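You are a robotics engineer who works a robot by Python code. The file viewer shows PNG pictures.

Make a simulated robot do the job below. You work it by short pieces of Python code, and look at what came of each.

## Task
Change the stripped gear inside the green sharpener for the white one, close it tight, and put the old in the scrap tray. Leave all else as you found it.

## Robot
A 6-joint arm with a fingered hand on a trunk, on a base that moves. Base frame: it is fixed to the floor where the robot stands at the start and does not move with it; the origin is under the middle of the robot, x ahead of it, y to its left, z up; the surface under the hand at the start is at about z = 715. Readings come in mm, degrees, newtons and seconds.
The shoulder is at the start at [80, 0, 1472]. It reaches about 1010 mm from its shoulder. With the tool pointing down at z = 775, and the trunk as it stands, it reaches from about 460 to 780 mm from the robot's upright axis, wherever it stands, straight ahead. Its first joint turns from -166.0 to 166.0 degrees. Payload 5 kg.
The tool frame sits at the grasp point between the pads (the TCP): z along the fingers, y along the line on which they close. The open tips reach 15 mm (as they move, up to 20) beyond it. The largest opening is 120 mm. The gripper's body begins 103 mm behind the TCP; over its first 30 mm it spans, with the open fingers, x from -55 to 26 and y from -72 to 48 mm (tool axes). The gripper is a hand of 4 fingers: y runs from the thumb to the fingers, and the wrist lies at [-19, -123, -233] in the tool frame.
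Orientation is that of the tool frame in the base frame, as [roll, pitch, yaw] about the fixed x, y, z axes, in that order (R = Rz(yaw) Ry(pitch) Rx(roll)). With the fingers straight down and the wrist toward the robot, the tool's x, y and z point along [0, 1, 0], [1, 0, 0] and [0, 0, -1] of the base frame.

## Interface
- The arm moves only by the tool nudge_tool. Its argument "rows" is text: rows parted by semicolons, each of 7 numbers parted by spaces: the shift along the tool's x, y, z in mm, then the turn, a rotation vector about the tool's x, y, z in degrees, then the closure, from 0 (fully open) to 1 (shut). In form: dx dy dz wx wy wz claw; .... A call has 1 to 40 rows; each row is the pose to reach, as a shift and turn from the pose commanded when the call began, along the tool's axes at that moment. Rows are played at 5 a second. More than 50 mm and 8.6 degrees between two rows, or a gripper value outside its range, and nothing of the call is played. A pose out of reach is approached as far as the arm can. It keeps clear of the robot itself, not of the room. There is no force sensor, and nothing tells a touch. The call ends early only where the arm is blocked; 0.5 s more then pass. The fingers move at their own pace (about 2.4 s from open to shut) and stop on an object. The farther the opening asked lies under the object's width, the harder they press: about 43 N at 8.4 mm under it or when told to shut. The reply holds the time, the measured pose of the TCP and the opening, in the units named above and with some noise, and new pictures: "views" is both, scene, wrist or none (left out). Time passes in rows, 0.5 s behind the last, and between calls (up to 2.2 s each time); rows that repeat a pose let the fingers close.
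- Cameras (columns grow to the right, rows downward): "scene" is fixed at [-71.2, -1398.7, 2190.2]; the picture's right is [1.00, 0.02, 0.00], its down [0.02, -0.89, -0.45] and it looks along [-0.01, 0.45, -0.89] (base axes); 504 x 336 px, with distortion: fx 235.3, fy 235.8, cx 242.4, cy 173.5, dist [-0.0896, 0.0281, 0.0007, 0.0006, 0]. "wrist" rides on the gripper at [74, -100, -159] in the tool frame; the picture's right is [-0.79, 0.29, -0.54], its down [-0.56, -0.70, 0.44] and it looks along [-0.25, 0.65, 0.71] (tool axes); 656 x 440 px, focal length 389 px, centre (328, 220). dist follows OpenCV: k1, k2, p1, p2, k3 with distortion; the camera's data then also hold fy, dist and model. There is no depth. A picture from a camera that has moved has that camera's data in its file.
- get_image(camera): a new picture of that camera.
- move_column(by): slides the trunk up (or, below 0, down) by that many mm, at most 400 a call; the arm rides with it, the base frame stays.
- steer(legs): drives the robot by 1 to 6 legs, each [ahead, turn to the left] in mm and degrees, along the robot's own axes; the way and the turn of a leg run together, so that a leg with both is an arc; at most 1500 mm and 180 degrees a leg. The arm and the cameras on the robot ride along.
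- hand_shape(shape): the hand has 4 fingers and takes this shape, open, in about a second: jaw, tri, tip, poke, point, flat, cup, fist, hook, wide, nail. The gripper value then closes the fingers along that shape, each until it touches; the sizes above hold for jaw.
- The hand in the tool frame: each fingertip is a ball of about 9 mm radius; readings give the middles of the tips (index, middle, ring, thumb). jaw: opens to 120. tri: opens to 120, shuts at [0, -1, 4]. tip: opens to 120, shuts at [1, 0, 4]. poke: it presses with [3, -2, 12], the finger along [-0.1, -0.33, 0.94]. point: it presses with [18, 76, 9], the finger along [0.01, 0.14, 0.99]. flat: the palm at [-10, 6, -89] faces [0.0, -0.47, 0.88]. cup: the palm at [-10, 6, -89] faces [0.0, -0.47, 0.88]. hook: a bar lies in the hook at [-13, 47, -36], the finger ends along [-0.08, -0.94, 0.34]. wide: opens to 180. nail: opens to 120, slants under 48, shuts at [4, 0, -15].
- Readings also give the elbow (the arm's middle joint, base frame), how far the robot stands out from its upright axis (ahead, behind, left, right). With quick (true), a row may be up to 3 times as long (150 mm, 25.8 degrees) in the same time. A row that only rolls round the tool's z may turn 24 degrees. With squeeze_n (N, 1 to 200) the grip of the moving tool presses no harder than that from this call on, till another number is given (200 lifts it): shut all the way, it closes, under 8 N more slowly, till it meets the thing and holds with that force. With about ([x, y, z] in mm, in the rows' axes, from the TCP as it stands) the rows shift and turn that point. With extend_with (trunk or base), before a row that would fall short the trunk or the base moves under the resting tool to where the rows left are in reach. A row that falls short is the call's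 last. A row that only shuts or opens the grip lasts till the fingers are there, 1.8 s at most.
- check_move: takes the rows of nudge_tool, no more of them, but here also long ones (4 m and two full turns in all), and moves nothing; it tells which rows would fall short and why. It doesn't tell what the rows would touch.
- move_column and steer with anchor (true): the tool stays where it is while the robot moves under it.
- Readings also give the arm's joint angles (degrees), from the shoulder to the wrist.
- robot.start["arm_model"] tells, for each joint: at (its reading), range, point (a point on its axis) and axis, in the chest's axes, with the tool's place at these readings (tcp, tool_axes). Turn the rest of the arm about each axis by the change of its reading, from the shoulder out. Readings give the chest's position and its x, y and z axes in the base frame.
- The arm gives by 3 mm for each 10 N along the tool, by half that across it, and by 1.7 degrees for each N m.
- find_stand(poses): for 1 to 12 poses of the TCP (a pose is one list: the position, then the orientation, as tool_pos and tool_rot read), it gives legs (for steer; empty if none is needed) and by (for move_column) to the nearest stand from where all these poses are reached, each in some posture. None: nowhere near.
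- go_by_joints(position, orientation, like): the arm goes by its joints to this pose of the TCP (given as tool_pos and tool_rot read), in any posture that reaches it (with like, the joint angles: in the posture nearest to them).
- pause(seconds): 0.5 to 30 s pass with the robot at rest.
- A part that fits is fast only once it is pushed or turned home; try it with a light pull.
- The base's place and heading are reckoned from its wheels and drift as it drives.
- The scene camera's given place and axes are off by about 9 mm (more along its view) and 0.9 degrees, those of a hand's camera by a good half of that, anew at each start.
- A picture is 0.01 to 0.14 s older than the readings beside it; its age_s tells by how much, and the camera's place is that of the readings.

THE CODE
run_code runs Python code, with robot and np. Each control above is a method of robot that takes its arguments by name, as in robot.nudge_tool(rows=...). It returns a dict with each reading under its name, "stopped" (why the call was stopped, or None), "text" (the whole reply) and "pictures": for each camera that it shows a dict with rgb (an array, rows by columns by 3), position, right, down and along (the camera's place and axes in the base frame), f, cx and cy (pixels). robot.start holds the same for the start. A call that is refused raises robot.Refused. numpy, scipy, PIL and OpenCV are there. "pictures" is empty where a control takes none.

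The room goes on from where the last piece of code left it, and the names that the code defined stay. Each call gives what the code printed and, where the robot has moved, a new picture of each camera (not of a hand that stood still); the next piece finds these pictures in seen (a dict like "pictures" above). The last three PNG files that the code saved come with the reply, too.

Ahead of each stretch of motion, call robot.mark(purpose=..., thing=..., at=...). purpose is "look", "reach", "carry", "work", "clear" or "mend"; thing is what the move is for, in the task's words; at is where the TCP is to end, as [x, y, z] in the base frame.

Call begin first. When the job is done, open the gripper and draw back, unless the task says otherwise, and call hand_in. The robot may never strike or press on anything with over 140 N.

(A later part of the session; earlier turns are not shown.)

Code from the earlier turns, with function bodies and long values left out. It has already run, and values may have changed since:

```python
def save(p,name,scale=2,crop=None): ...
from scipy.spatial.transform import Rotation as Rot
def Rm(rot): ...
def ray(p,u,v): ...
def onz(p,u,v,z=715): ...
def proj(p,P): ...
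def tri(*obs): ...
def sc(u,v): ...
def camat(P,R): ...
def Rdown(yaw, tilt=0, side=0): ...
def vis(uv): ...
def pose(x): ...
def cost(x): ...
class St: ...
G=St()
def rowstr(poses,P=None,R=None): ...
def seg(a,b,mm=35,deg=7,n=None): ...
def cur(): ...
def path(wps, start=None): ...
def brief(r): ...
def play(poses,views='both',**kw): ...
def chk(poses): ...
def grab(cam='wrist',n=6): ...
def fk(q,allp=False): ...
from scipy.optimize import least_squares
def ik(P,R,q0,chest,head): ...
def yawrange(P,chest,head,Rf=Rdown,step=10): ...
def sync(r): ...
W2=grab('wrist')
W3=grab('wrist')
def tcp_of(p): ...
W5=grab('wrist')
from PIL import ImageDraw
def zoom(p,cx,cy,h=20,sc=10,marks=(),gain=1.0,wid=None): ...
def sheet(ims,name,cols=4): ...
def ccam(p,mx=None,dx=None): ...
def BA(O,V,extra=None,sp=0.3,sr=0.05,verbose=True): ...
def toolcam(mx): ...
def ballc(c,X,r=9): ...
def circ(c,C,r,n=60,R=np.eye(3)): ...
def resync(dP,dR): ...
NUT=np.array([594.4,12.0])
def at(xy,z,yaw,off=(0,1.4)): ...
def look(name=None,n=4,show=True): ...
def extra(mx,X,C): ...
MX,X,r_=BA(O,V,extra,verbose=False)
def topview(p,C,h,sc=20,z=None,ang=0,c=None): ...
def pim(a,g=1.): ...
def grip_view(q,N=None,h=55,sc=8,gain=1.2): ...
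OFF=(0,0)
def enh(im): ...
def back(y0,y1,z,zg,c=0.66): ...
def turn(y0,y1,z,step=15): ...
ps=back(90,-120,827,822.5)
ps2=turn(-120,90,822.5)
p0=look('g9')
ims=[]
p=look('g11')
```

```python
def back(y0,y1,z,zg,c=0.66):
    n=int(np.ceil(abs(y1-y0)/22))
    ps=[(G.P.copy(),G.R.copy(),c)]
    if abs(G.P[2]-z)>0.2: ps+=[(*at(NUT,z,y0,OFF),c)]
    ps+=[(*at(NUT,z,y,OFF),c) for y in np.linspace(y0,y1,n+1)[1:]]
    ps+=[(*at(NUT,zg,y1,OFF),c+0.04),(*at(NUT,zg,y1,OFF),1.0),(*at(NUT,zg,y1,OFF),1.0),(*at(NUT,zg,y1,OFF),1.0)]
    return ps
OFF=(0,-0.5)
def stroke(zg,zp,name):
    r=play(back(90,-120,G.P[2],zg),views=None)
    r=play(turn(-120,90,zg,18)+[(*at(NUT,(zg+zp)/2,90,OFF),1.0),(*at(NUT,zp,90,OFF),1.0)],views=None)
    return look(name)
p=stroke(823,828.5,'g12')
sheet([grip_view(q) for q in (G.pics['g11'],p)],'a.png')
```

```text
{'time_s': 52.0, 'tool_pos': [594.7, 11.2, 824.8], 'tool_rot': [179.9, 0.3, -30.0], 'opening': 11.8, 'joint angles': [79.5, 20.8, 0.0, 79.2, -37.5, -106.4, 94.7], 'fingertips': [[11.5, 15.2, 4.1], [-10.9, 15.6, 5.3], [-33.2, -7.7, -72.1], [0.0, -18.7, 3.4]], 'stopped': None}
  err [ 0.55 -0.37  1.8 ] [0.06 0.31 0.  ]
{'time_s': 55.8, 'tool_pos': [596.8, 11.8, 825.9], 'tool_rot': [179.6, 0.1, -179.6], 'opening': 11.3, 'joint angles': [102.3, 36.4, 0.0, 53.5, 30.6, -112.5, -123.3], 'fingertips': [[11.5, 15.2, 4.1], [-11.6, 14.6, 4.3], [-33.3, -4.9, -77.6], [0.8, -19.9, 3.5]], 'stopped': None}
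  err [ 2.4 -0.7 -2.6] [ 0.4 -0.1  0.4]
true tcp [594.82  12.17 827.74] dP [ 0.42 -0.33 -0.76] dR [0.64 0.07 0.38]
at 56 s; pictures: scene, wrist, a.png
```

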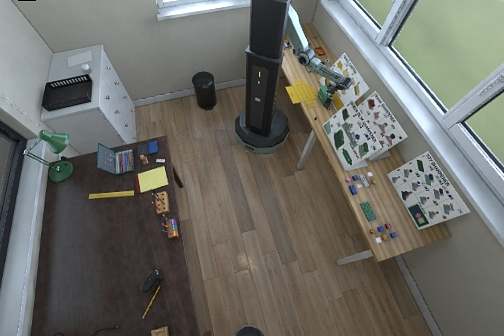

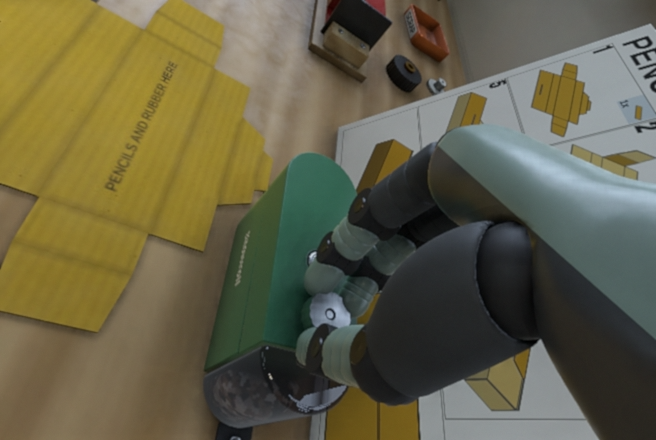

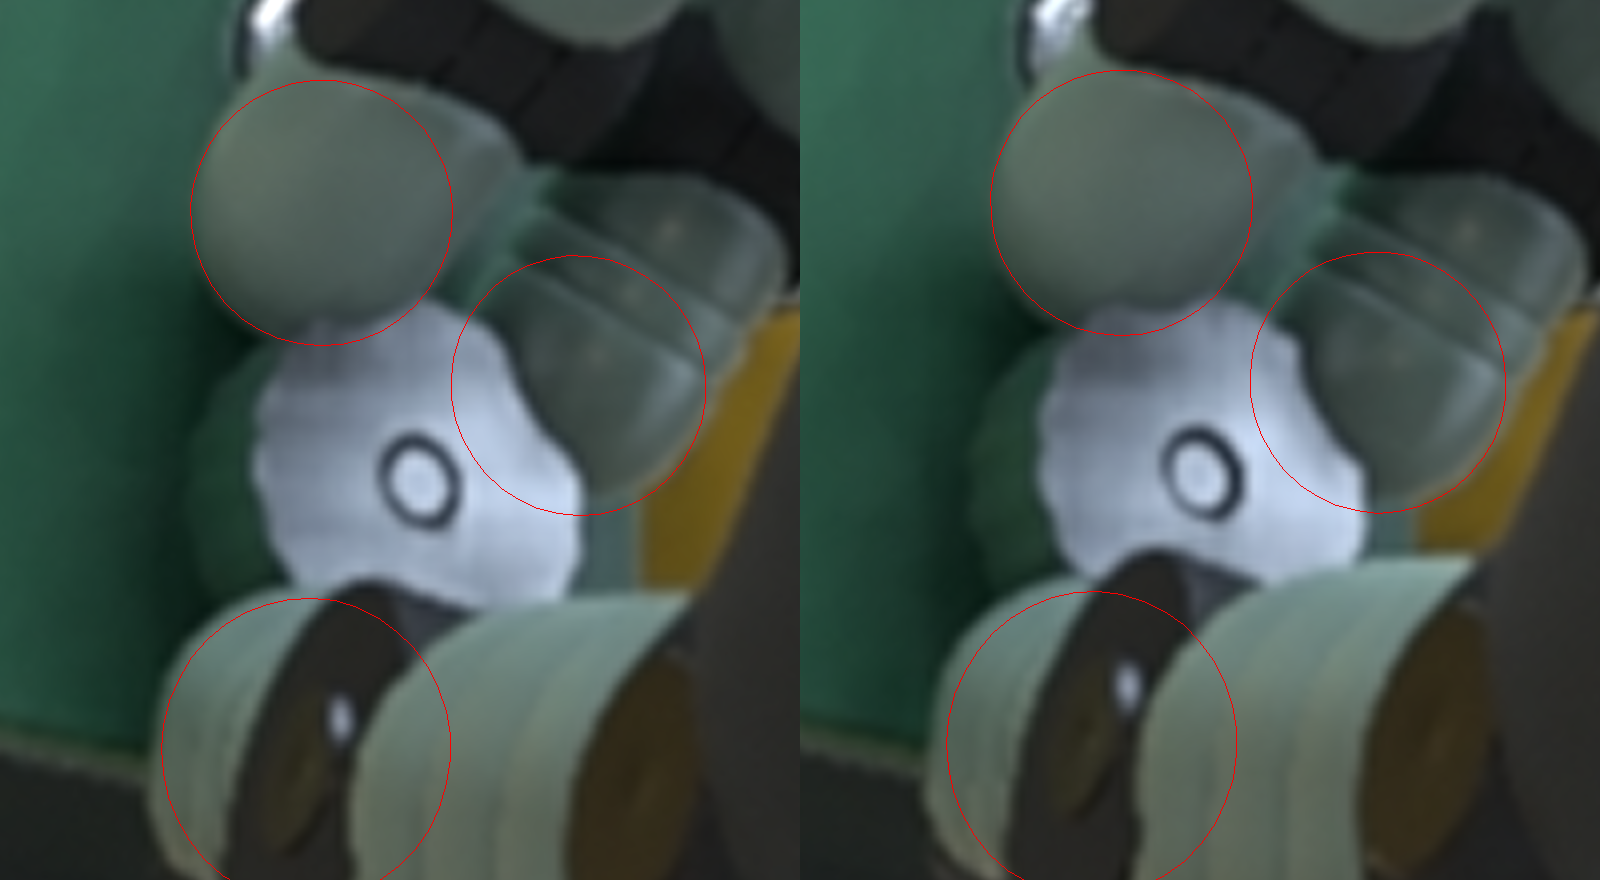

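```python
def ringfit(q,uv0):
    g=q['rgbf'].mean(2)
    u0,v0=int(uv0[0]),int(uv0[1]);sub=g[v0-9:v0+10,u0-9:u0+10]
    yy,xx=np.mgrid[v0-9:v0+10,u0-9:u0+10]+.5
    from scipy.special import erf
    def f(x):
        def e(cx,cy,k):
            a=np.radians(x[5]);dx=xx-cx;dy=yy-cy
            X_=dx*np.cos(a)+dy*np.sin(a);Y_=-dx*np.sin(a)+dy*np.cos(a)
            return 0.5*(1-erf((np.hypot(X_/x[4],Y_)-k)/x[12]))
        bg=x[8]+x[9]*(xx-u0)+x[10]*(yy-v0)
        o=e(x[0],x[1],x[6]);i=e(x[0]+x[2],x[1]+x[3],x[7])
        return (bg*(1-o*(1-i)*x[11])-sub).ravel()
    r=least_squares(f,[uv0[0],uv0[1],0,0,.78,-25,6.3,3.9,sub.max(),0,0,.7,1.])
    return r.x
ims=[]
for nm,uv in (('g8',(335,310.6)),('g10',(334,314.1)),('g11',(332.4,315.1)),('g12',(330.3,314.3))):
    x=ringfit(G.pics[nm],uv);print(nm,x[:8]);ims.append(zoom(G.pics[nm],*x[:2],h=10,sc=20))
sheet(ims,'a.png')
c=toolcam(MX);print('px per mm down',proj(c,[0,0,4])-proj(c,[0,0,3]))
```

```text
g8 [334.96 310.75   0.09  -0.14   0.74 -21.65   6.38   4.25]
g10 [334.27 314.5   -0.25   0.09   0.75 -24.85   6.42   4.4 ]
g11 [332.58 315.33  -0.24   0.09   0.77 -24.09   6.36   4.46]
g12 [330.56 314.22  -0.73   0.42   0.76 -25.52   6.17   4.55]
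px per mm down [-1.03  0.51]
at 56 s; pictures: a.png
```

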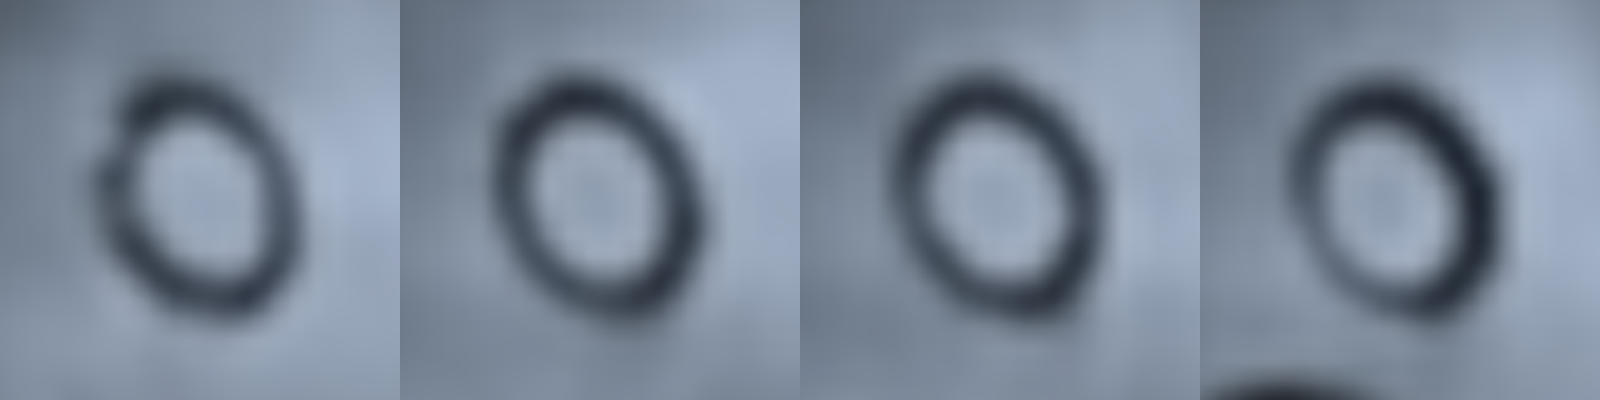

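```python
p=stroke(823.5,829,'g13')
sheet([grip_view(q) for q in (G.pics['g12'],p)],'a.png')
print(ringfit(p,(331,314))[:8])
```

```text
{'time_s': 62.5, 'tool_pos': [594.6, 11.9, 823.6], 'tool_rot': [-179.9, 0.3, -29.8], 'opening': 15.8, 'joint angles': [79.6, 20.8, 0.0, 79.2, -37.3, -106.3, 94.6], 'fingertips': [[10.6, 15.9, 4.1], [-11.7, 14.6, 5.2], [-33.6, -6.8, -74.5], [-0.2, -19.0, 4.0]], 'stopped': None}
  err [0.45 0.33 0.1 ] [0.24 0.21 0.2 ]
{'time_s': 66.2, 'tool_pos': [595.0, 11.9, 826.4], 'tool_rot': [179.4, -0.4, -179.7], 'opening': 15.0, 'joint angles': [102.2, 36.6, 0.0, 53.0, 30.6, -112.6, -123.2], 'fingertips': [[11.5, 14.1, 3.6], [-10.5, 13.7, 3.5], [-33.8, -4.5, -78.4], [-0.1, -19.9, 3.8]], 'stopped': None}
  err [ 0.6 -0.6 -2.6] [0.6 0.4 0.3]
true tcp [594.45  12.49 826.28] dP [ 0.05 -0.01 -2.72] dR [0.69 0.34 0.45]
[330.64 315.19  -1.35   0.53   0.78 -21.97   6.15   4.61]
at 66 s; pictures: scene, wrist, a.png
```

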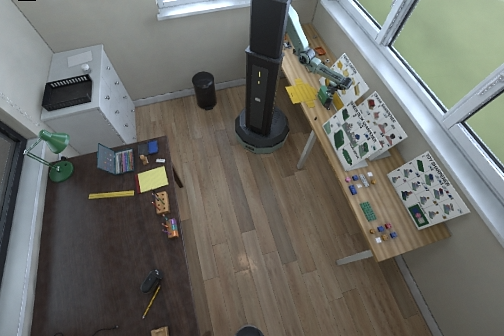

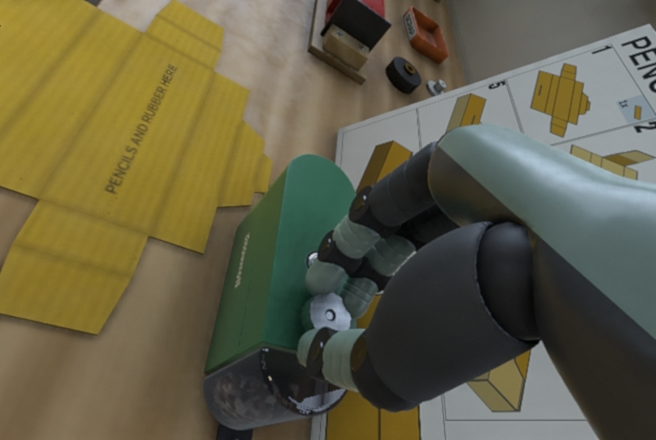

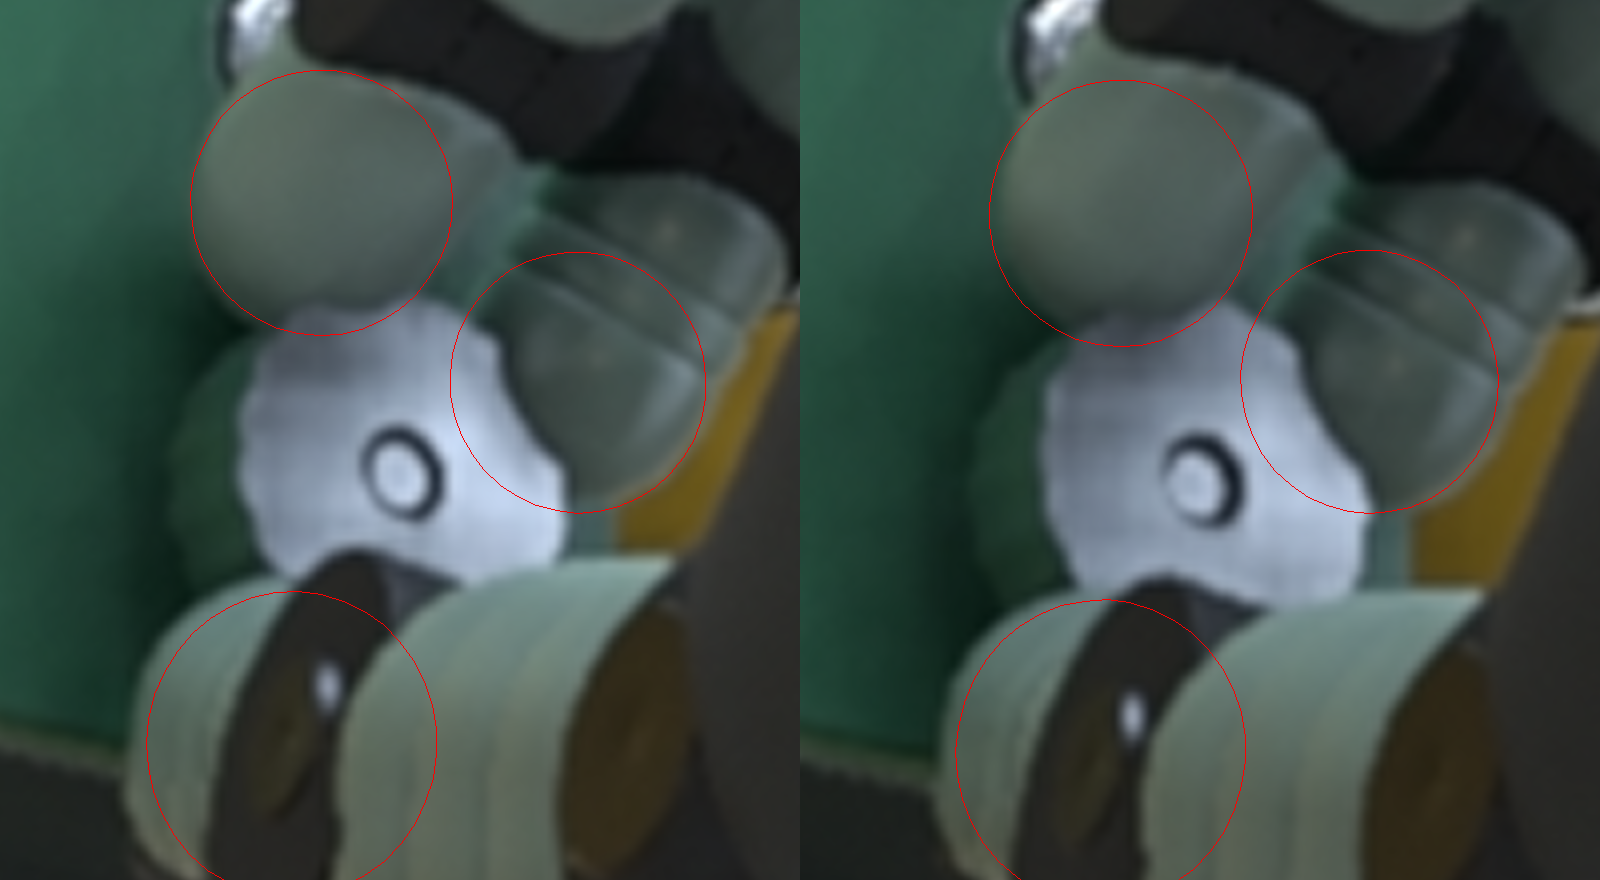

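```python
p=stroke(824,829.5,'g14')
sheet([grip_view(q) for q in (G.pics['g13'],p)],'a.png')
print(ringfit(p,(331,314))[:8])
```

```text
{'time_s': 72.9, 'tool_pos': [595.4, 11.5, 822.9], 'tool_rot': [-179.9, 0.3, -30.1], 'opening': 17.1, 'joint angles': [79.6, 20.8, 0.0, 79.1, -37.4, -106.3, 94.6], 'fingertips': [[11.5, 14.1, 3.6], [-11.4, 15.6, 4.7], [-33.4, -7.2, -74.8], [0.1, -20.0, 2.9]], 'stopped': None}
  err [ 1.25 -0.07 -1.1 ] [ 0.24  0.21 -0.1 ]
{'time_s': 76.5, 'tool_pos': [595.4, 11.5, 827.0], 'tool_rot': [179.8, -0.2, -179.8], 'opening': 15.7, 'joint angles': [102.2, 36.4, 0.0, 53.5, 30.4, -112.5, -122.9], 'fingertips': [[10.4, 14.4, 5.1], [-12.5, 14.9, 3.5], [-33.3, -5.0, -78.4], [0.1, -20.0, 2.9]], 'stopped': None}
  err [ 1.  -1.  -2.5] [0.2 0.2 0.2]
true tcp [593.08  11.99 826.96] dP [-1.32 -0.51 -2.54] dR [0.41 0.44 0.11]
[331.97 314.47  -1.99   0.98   0.8  -20.72   6.21   4.7 ]
at 77 s; pictures: scene, wrist, a.png
```

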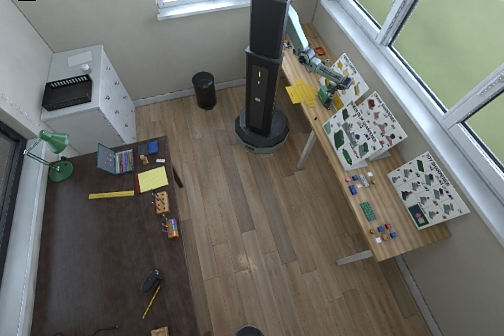

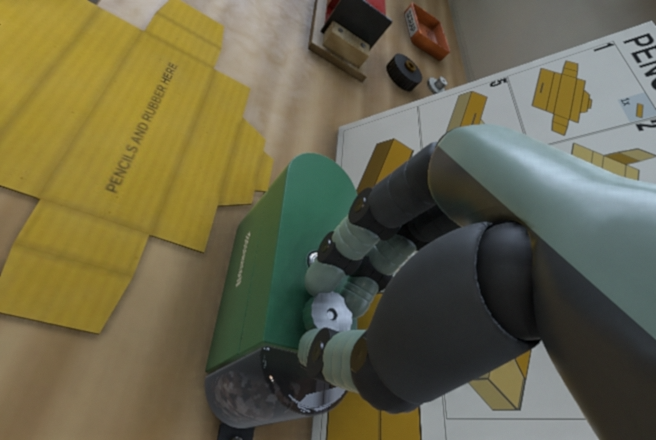

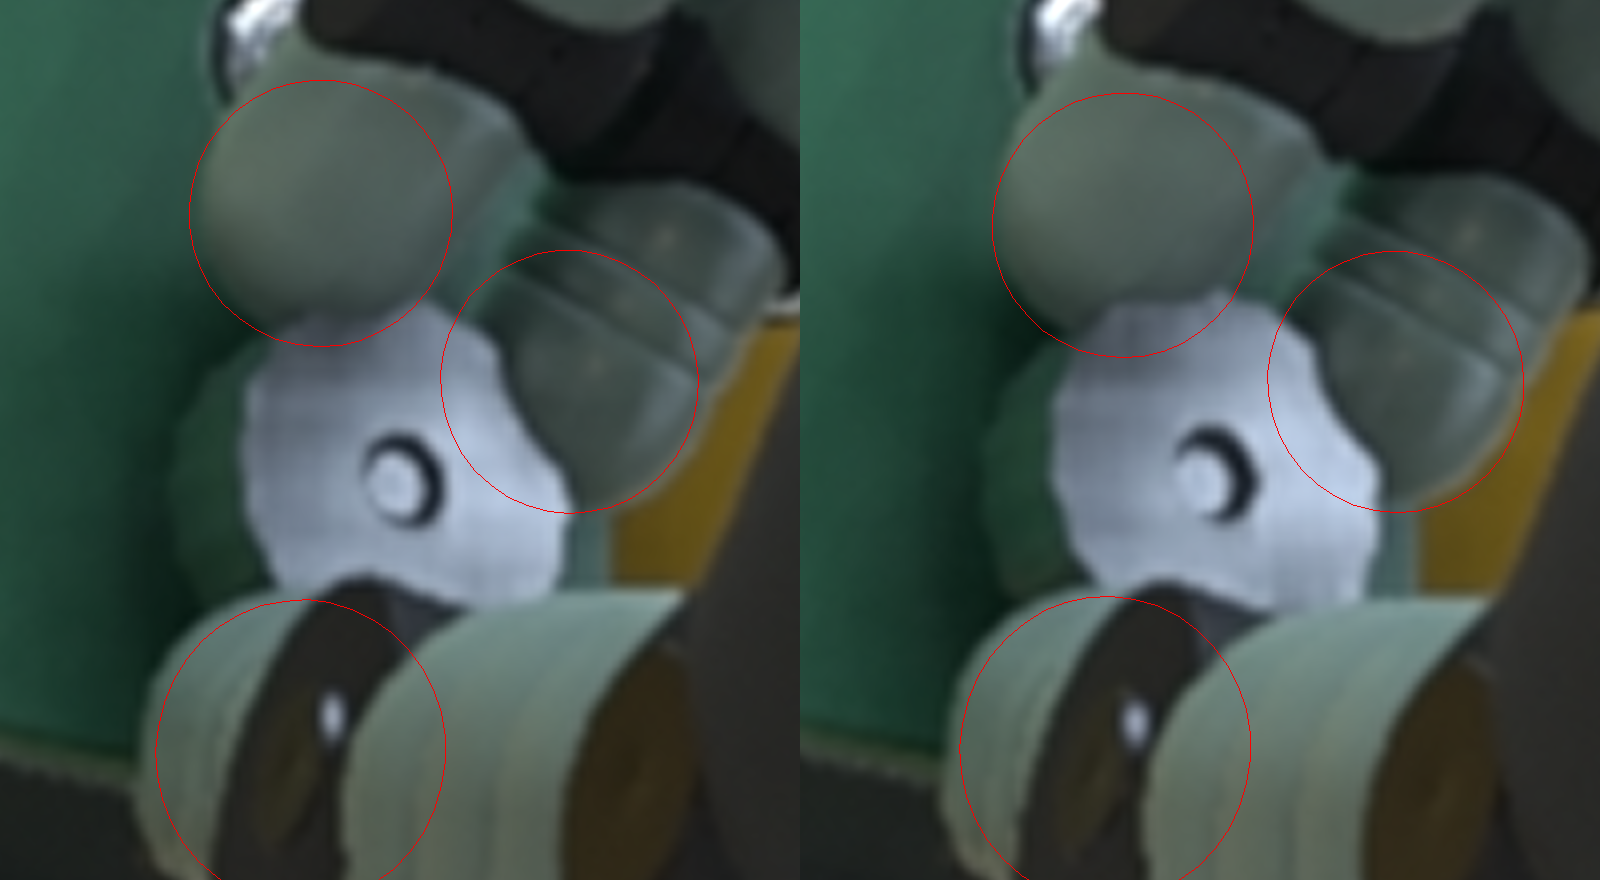

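```python
p=stroke(824.3,830,'g15')
sheet([grip_view(q) for q in (G.pics['g14'],p)],'a.png')
print(ringfit(p,(331,314))[:8])
```

```text
{'time_s': 82.7, 'tool_pos': [593.6, 12.3, 824.2], 'tool_rot': [-180.0, 0.6, -30.1], 'opening': 16.0, 'joint angles': [79.6, 20.9, 0.0, 79.0, -37.4, -106.5, 94.5], 'fingertips': [[10.4, 14.4, 5.1], [-11.5, 13.5, 5.1], [-33.0, -7.1, -70.9], [0.2, -21.6, 2.2]], 'stopped': None}
  err [-0.55  0.73 -0.1 ] [ 0.3   0.52 -0.1 ]
{'time_s': 86.4, 'tool_pos': [595.4, 12.9, 826.6], 'tool_rot': [179.5, -0.2, -179.7], 'opening': 15.5, 'joint angles': [102.2, 36.3, 0.0, 53.7, 30.6, -112.7, -122.9], 'fingertips': [[11.5, 13.2, 5.8], [-11.7, 13.9, 3.9], [-32.4, -5.4, -78.2], [0.2, -21.6, 2.2]], 'stopped': None}
  err [ 1.   0.4 -3.4] [0.5 0.2 0.3]
true tcp [594.64  13.96 827.65] dP [ 0.24  1.46 -2.35] dR [0.68 0.19 0.29]
[331.1  316.47  -2.71   1.09   0.78 -26.16   6.26   4.66]
at 86 s; pictures: scene, wrist, a.png
```

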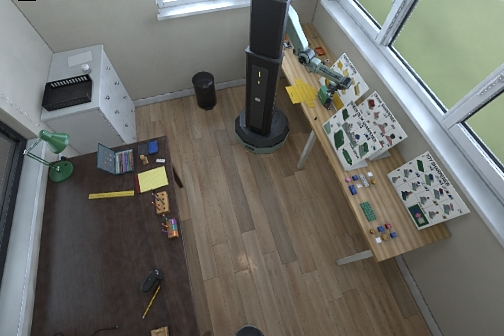

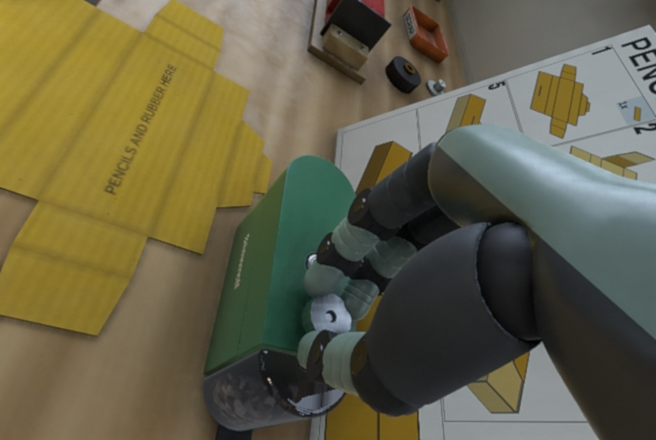

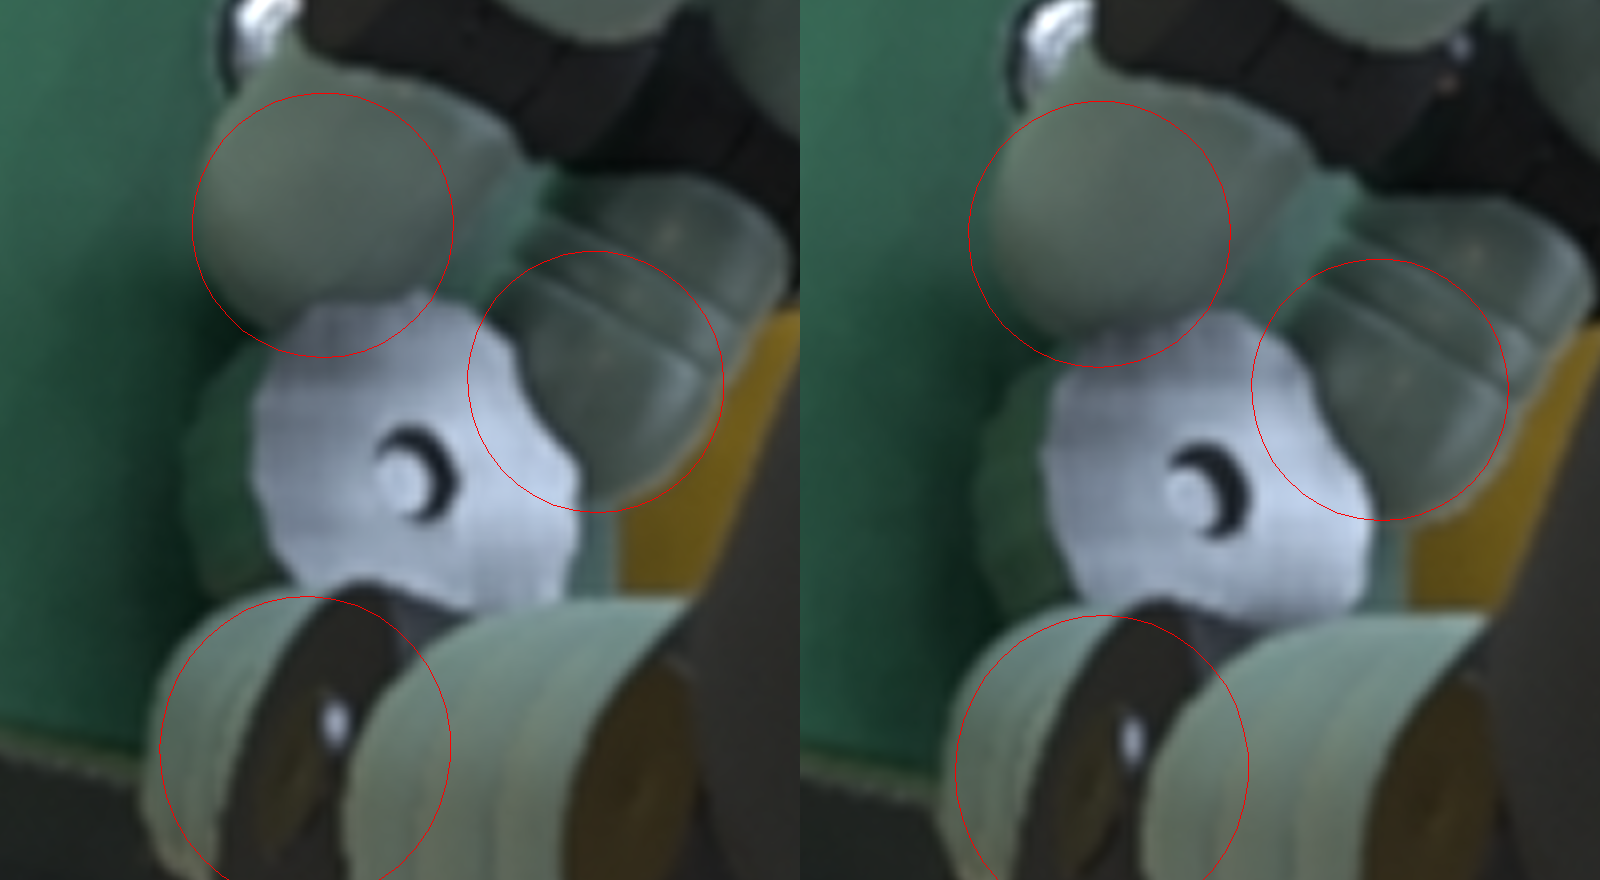

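```python
p=stroke(824.8,830,'g16')
sheet([grip_view(q) for q in (G.pics['g15'],p)],'a.png')
print(ringfit(p,(331,314))[:8])
```

```text
{'time_s': 92.5, 'tool_pos': [594.6, 12.5, 825.2], 'tool_rot': [-180.0, 0.5, -30.0], 'opening': 15.4, 'joint angles': [79.5, 20.9, 0.0, 79.2, -37.5, -106.6, 94.5], 'fingertips': [[12.3, 15.9, 4.8], [-11.1, 14.3, 4.0], [-32.8, -8.4, -72.5], [1.3, -19.6, 2.3]], 'stopped': None}
  err [0.45 0.93 0.4 ] [ 0.25  0.43 -0.  ]
{'time_s': 96.5, 'tool_pos': [595.1, 12.3, 829.2], 'tool_rot': [179.6, -0.1, -179.9], 'opening': 13.6, 'joint angles': [102.2, 36.5, 0.0, 53.7, 30.6, -112.8, -122.8], 'fingertips': [[11.0, 14.8, 4.7], [-11.1, 14.3, 4.0], [-32.6, -5.5, -78.2], [-0.2, -19.5, 4.3]], 'stopped': None}
  err [ 0.7 -0.2 -0.8] [0.4 0.1 0.1]
true tcp [593.56  12.28 829.56] dP [-0.84 -0.22 -0.44] dR [0.56 0.17 0.27]
[332.62 312.76  -1.84  -0.8    0.75 -26.43   6.26  -1.04]
at 96 s; pictures: scene, wrist, a.png
```

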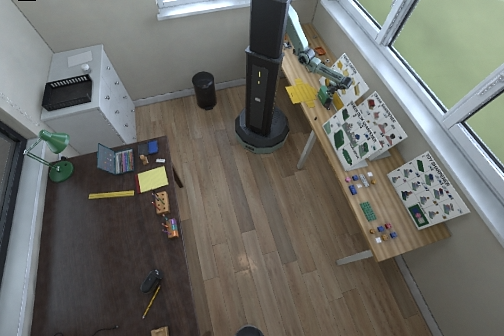

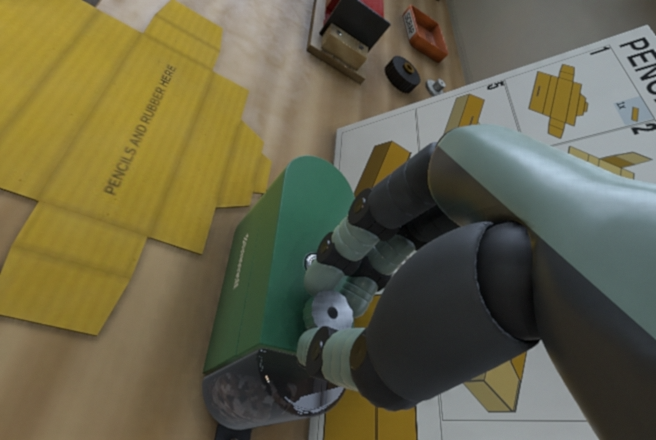

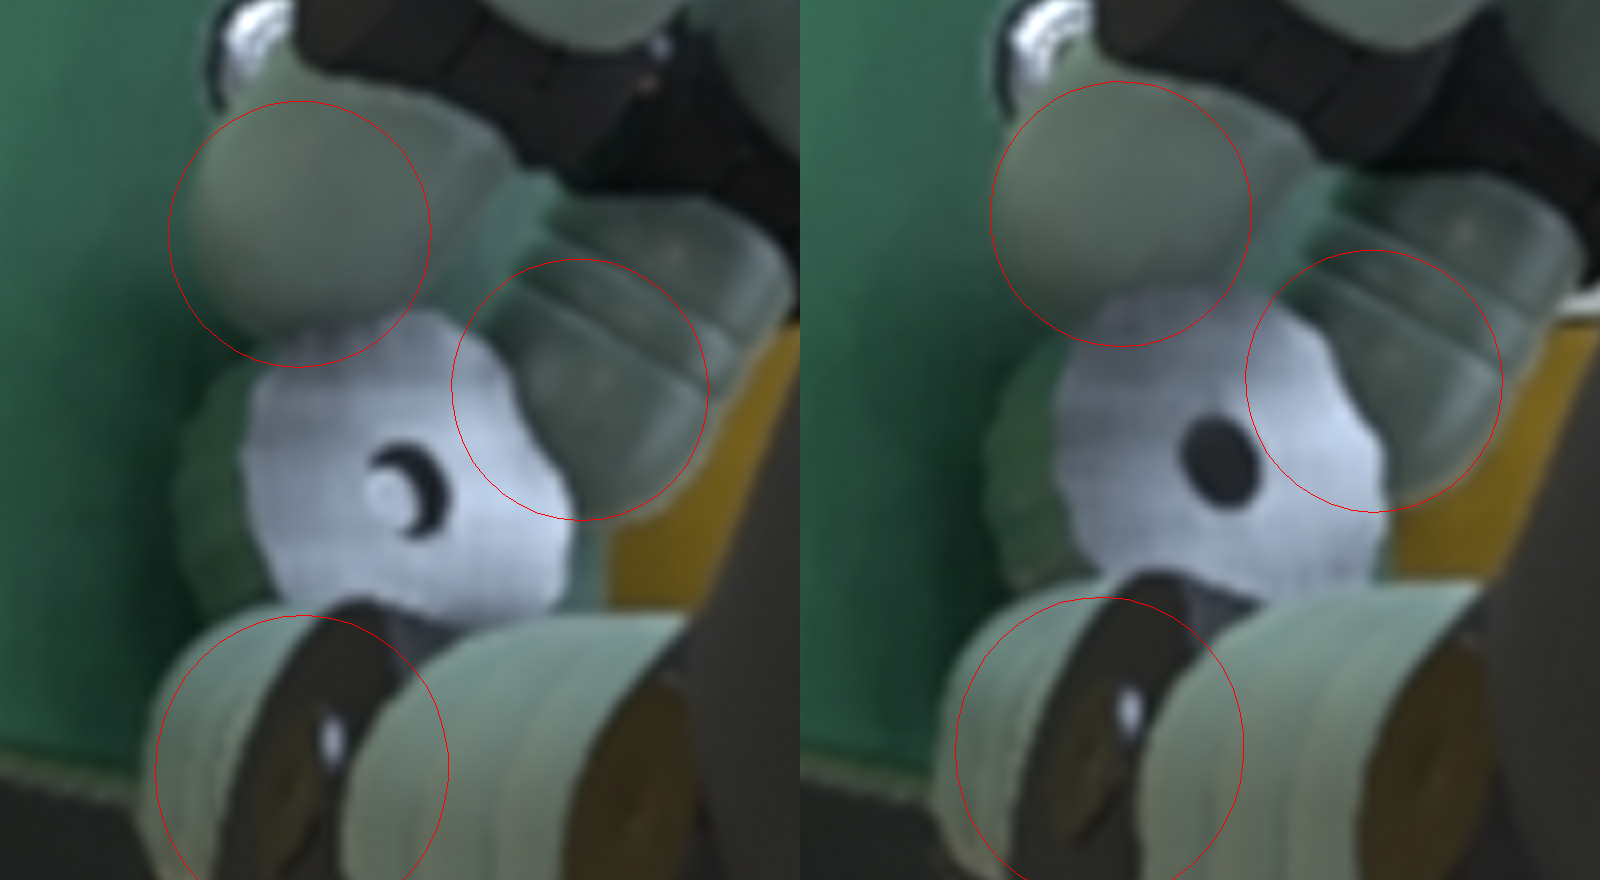

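```python
def ortho(views,C,h,sc,z,ang=0):
    acc=np.zeros((int(2*h*sc),)*2+(3,));wt=np.zeros(acc.shape[:2])
    outs=[]
    for q in views:
        c=ccam(q);a=topview(q,[*C,z],h,sc,ang=ang,c=c)
        outs.append(a)
    return outs
def gridded(a,C,h,sc,step=50):
    im=pim(a,1.2);d=ImageDraw.Draw(im)
    for x in range(int((C[0]-h)//step+1)*step,int(C[0]+h),step):
        yy=(C[0]+h-x)*sc;d.line([0,yy,im.width,yy],fill=(255,0,0));d.text((2,yy),str(x),fill='white')
    for y in range(int((C[1]-h)//step+1)*step,int(C[1]+h),step):
        xx=(C[1]+h-y)*sc;d.line([xx,0,xx,im.height],fill=(255,0,0));d.text((xx+2,2),str(y),fill='white')
    return im
C=(530,50);outs=ortho([G.pics['g16'],W5,G.pics['g3'],G.pics['g9']],C,330,1.2,717)
sheet([gridded(a,C,330,1.2) for a in outs],'a.png',2)
```

```text
at 96 s; pictures: a.png
```

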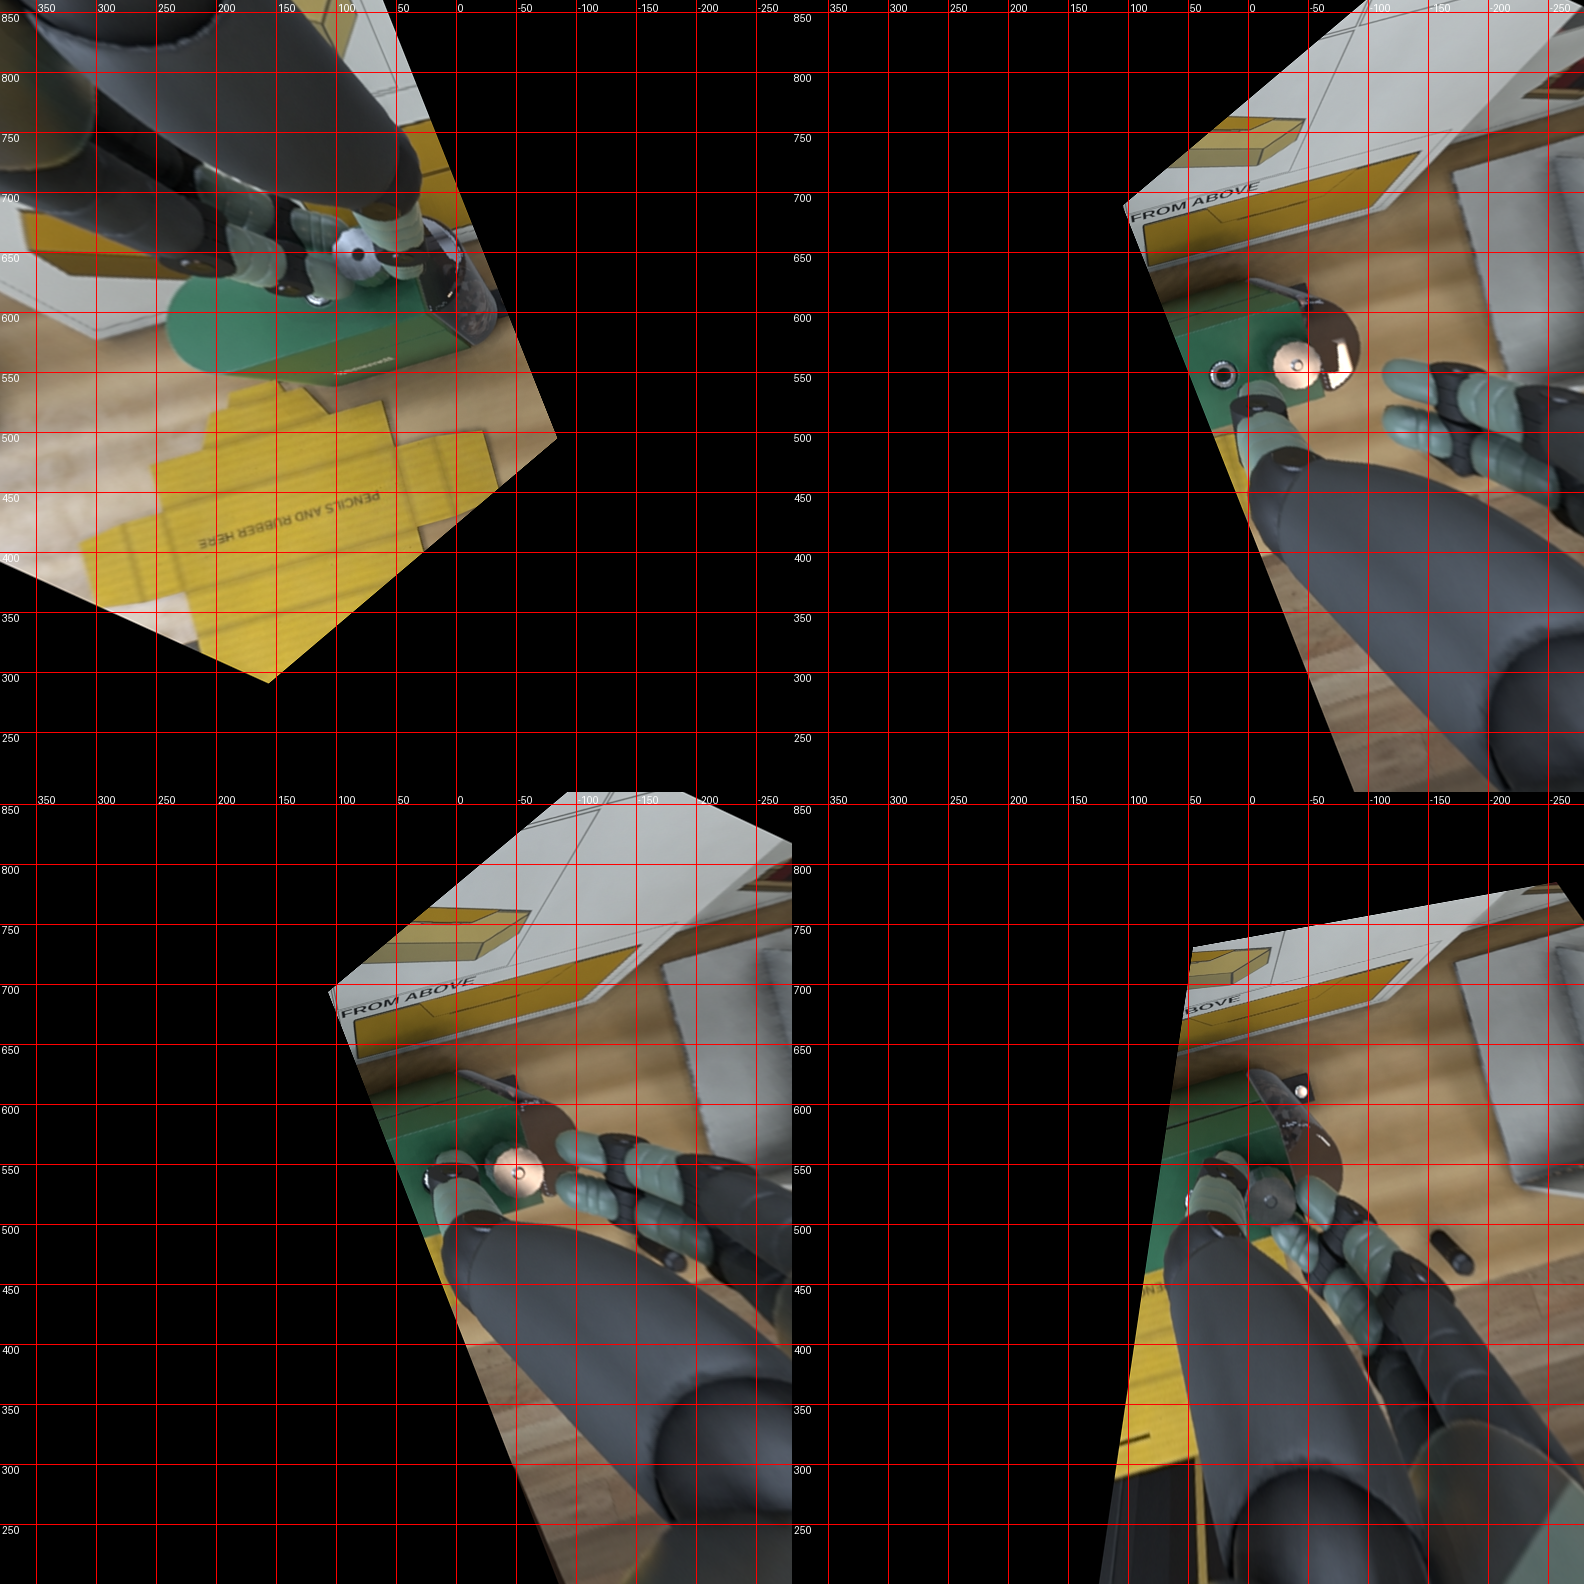

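```python
TA=np.radians(16.0);TN=np.array([np.cos(TA),np.sin(TA),0]);TT=np.array([-np.sin(TA),np.cos(TA),0])
def dt(P): return np.array([np.dot(P[:2],TN[:2]),np.dot(P[:2],TT[:2])])
def xy(d,t): return (d*TN+t*TT)[:2]
c=ccam(G.pics['g2'])
for n,uv in dict(redbase1=(733,122),redbase2=(866,203),sheetL=(806,315),flapL1=(412,0),flapL2=(527,68),body=(591,217),f2=(629,346),f3=(646,390),flapR=(217,830),bodyR=(476,624)).items():
    P=onz(c,uv[0]/2.4,uv[1]/2.4,718);print(n,P,dt(P))
# table height from carton corners seen in two views
print(tri((ccam(W3),500/2.4,886/2.4),(c,476/2.4,624/2.4)),tri((ccam(W3),190/2.4,697/2.4),(c,646/2.4,390/2.4)),tri((ccam(W3),109/2.4,713/2.4),(c,629/2.4,346/2.4)))
print('sharpener axis',np.degrees(np.arctan2(*(X['hole']-X['nut'])[1::-1])),np.degrees(np.arctan2(*(X['screw']-X['nut'])[1::-1])),np.degrees(np.arctan2(*(X['c1']-X['c2'])[1::-1])),np.linalg.norm(X['c1']-X['c2']))
print('gear tri',tri((ccam(W2),496/2.4,548/2.4),(c,1060/2.4,202/2.4)))
```

```text
redbase1 [491.93 387.23 718.  ] [579.61 236.64]
redbase2 [576.38 412.64 718.  ] [667.79 237.78]
sheetL [574.76 292.42 718.  ] [633.1  122.66]
flapL1 [357.51 294.34 718.  ] [424.79 184.4 ]
flapL2 [407.68 308.17 718.  ] [476.83 183.86]
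body [471.03 251.57 718.  ] [522.12 111.99]
f2 [515.15 200.92 718.  ] [550.57  51.14]
f3 [530.4  186.26 718.  ] [561.2   32.84]
flapR [502.03 -23.   718.  ] [ 476.25 -160.49]
bodyR [526.05  60.14 718.  ] [522.25 -87.19]
(array([527.47,  63.43, 712.75]), [1.3, 1.3]) (array([532.18, 189.88, 715.35]), [1.7, 1.7]) (array([516.48, 205.8 , 714.12]), [1.4, 1.4])
sharpener axis 105.89111240563192 106.12360032282841 15.669749899794967 56.98567829389103
gear tri (array([699.42, 566.38, 731.55]), [1.9, 1.9])
at 96 s; pictures: none, as the robot has not moved
```

```python
CH=np.array([103.4,202.5,1404.]);HD=63.1
print(G.last['chest position'])
for n,(d_,t_,z) in dict(coverL=(528,190,745),coverL2=(545,180,745),coverLhigh=(528,190,860),blueL=(590,180,745),blueLhigh=(590,180,860),nutR=(480,-235,730),coverR=(505,-258,745),nutR2=(410,-215,730),gear=(826,350,745),tray=(816,487,770)).items():
    P=np.array([*xy(d_,t_),z]);sh=CH[:2]+80*np.array([np.cos(np.radians(HD)),np.sin(np.radians(HD))])
    az=np.degrees(np.arctan2(P[1]-sh[1],P[0]-sh[0]))
    q,e=ik(P,Rdown(16),[HD-az,10,0,100,0,-70,0],CH,HD)
    print(n,P.round(),q.round(),round(e,1),'elbow',(Rot.from_euler('z',HD,degrees=True).apply(fk(q,True)[2][3])+CH).round())
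```

```text
[103.0, 203.3, 1403.2]
coverL [455. 328. 745.] [ 63. -25.   0. 115.  11. -54. -19.] 0.0 elbow [   3.  273. 1019.]
coverL2 [474. 323. 745.] [ 64. -22.   0. 113.  12. -56. -21.] 0.0 elbow [  21.  276. 1013.]
coverLhigh [455. 328. 860.] [ 63. -24.   0. 133.  10. -74. -15.] 0.0 elbow [   9.  273. 1016.]
blueL [518. 336. 745.] [ 61. -16.   0. 109.  10. -57. -17.] 0.0 elbow [  64.  271. 1002.]
blueLhigh [518. 336. 860.] [ 61. -14.   0. 127.   9. -76. -13.] 0.0 elbow [  76.  272. 1000.]
nutR [526. -94. 730.] [120.  19.   0.  67.  36. -76. -79.] 0.0 elbow [ 230.  135. 1030.]
coverR [ 557. -109.  745.] [118.  23.   0.  62.  36. -75. -78.] 0.0 elbow [ 252.  114. 1045.]
nutR2 [453. -94. 730.] [128.  13.   0.  75.  37. -82. -84.] 0.0 elbow [ 195.  159. 1016.]
gear [698. 564. 745.] [ 35.  19.   0.  69.  -9. -52.  15.] 0.0 elbow [ 287.  352. 1031.]
tray [650. 693. 770.] [ 20.  24.   0.  65. -19. -56.  33.] 0.0 elbow [ 288.  411. 1048.]
at 96 s; pictures: none, as the robot has not moved
```

```python
c=toolcam(MX);o,d=ray(c,332.62,312.76)
for z in (0,1,2,3,4): print(z,o+d*(z-o[2])/d[2])
NP=xy(415,-205)
robot.mark(purpose='carry',thing="green sharpener's nut (park on the table)",at=[*NP,729])
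ps=[(*at(NUT,z,90,OFF),1.0) for z in (834,840,850,862)]
mid=(*at((540,-25),868,55,OFF),1.0)
ps+=path([mid+(30,8),(*at(NP+[10,8],815,16,OFF),1.0,30,8),(*at(NP,765,8,OFF),1.0,22,8)],start=ps[-1])
rc=chk(ps)
if 'fall short' not in rc['text']:
    r=play(ps,views=None);p=look('n1');save(p,'a.png',2.4)
```

```text
0 [ 0.13 -0.3   0.  ]
1 [-0.36  0.3   1.  ]
2 [-0.85  0.91  2.  ]
3 [-1.33  1.51  3.  ]
4 [-1.82  2.11  4.  ]
would fall short: row 3, 4, 5, 6, 13, 14, 15, 16, 17 (row 3: joint 5 at its end (1 is at the shoulder); short by 6.0 mm and 0.0 degrees; no clear posture reaches the last pose from here; it does with the base -100.0 mm ahead and 0.0 to the left; it does with the tool turned by [-2.0, 15.0, 0.0] degrees about the base axes; with extend_with the robot looks for a place from which the rows are in reach)
fingertips at the last pose, as now bent (base frame): [[470.0, -69.0, 761.0], [473.0, -91.0, 761.0], [456.0, -116.0, 843.0], [436.0, -85.0, 762.0]]
at 96 s; pictures: scene, wrist
```

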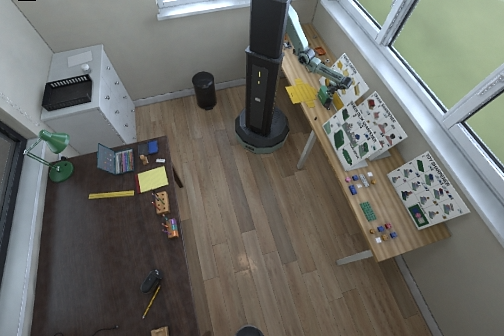

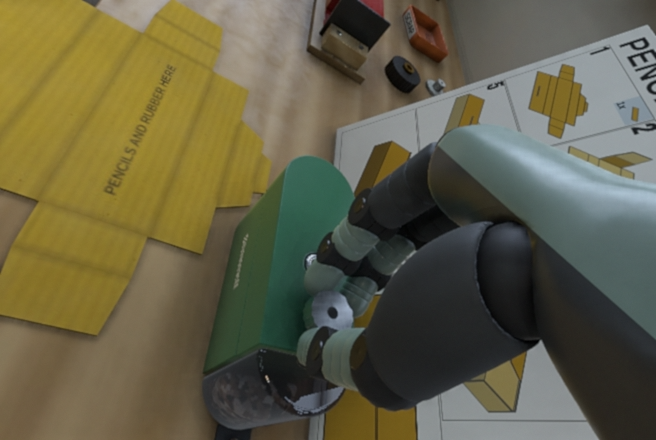

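```python
def test(name,d_,t_,z,yaw):
    P=xy(d_,t_)
    ps=[(*at(NUT,840,90,OFF),1.0),(*at(NUT,845,40,OFF),1.0),(*at(NUT,870,16,OFF),1.0),(*at(P,870,yaw,OFF),1.0),(*at(P,z,yaw,OFF),1.0)]
    r=robot.check_move(rows=rowstr(ps));print(name,(d_,t_,yaw),P.round(),r['text'].split('\n')[0][:200])
for a in [('nut',470,-235,728,-10),('nut',470,-235,728,16),('nut',500,-230,728,16),('cover',505,-258,740,16),('cover',490,-258,740,16),('blue',560,178,735,16),('blue',585,178,735,16),('nutL',520,165,728,16),('nutL',500,220,728,16),('coverL',528,190,740,16),('nut',440,-205,728,-30)]: test(*a)
```

```text
nut (470, -235, -10) [517. -96.] every row is in reach
nut (470, -235, 16) [517. -96.] every row is in reach
nut (500, -230, 16) [544. -83.] every row is in reach
cover (505, -258, 16) [ 557. -109.] every row is in reach
cover (490, -258, 16) [ 542. -113.] every row is in reach
blue (560, 178, 16) [489. 325.] every row is in reach
blue (585, 178, 16) [513. 332.] every row is in reach
nutL (520, 165, 16) [454. 302.] every row is in reach
nutL (500, 220, 16) [420. 349.] would fall short: row 4, 5 (row 4: the arm would meet the robot's body; short by 9.0 mm and 0.0 degrees; the last pose is in reach with the trunk moved by 150.0 mm; with extend_with the robot looks fo
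coverL (528, 190, 16) [455. 328.] every row is in reach
nut (440, -205, -30) [479. -76.] every row is in reach
at 96 s; pictures: scene, wrist
```

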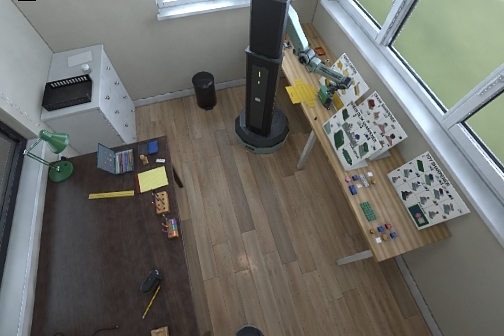

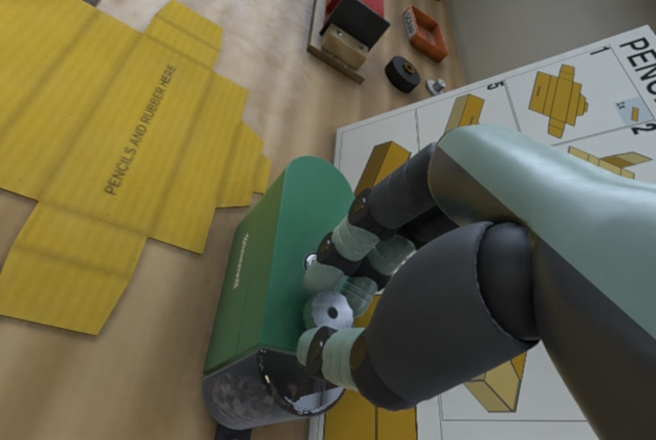

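```python
NP=xy(436,-210)
robot.mark(purpose='carry',thing="green sharpener's nut (park on the table)",at=[*NP,729])
ps=[(*at(NUT,z,90,OFF),1.0) for z in (834,838,840)]
ps+=path([(*at(NUT+[-2,-2],848,58,OFF),1.0,30,8),(*at((550,-30),852,15,OFF),1.0,30,8),(*at(NP+[12,8],815,-14,OFF),1.0,30,8),(*at(NP,755,-30,OFF),1.0,22,8)],start=ps[-1])
def safe(ps,**kw):
    rc=robot.check_move(rows=rowstr(ps))
    if 'fall short' in rc['text']: print(rc['text']);raise SystemExit('not in reach')
    return play(ps,views=None,**kw)
r=safe(ps);p=look('n1');save(p,'a.png',2.4)
```

```text
{'time_s': 100.9, 'tool_pos': [478.5, -81.7, 755.9], 'tool_rot': [-179.9, 0.0, 59.9], 'opening': 14.7, 'joint angles': [117.7, 0.4, 0.0, 94.8, 16.3, -61.9, -27.8], 'fingertips': [[12.2, 16.5, 4.5], [-11.9, 14.6, 4.0], [-32.6, -5.5, -78.2], [-0.1, -19.0, 3.6]], 'stopped': None}
  err [1.07 0.24 0.9 ] [ 0.05  0.09 -0.1 ]
true tcp [477.23 -81.57 754.67] dP [-0.2   0.37 -0.33] dR [ 0.28  0.08 -0.08]
at 101 s; pictures: scene, wrist, a.png
```

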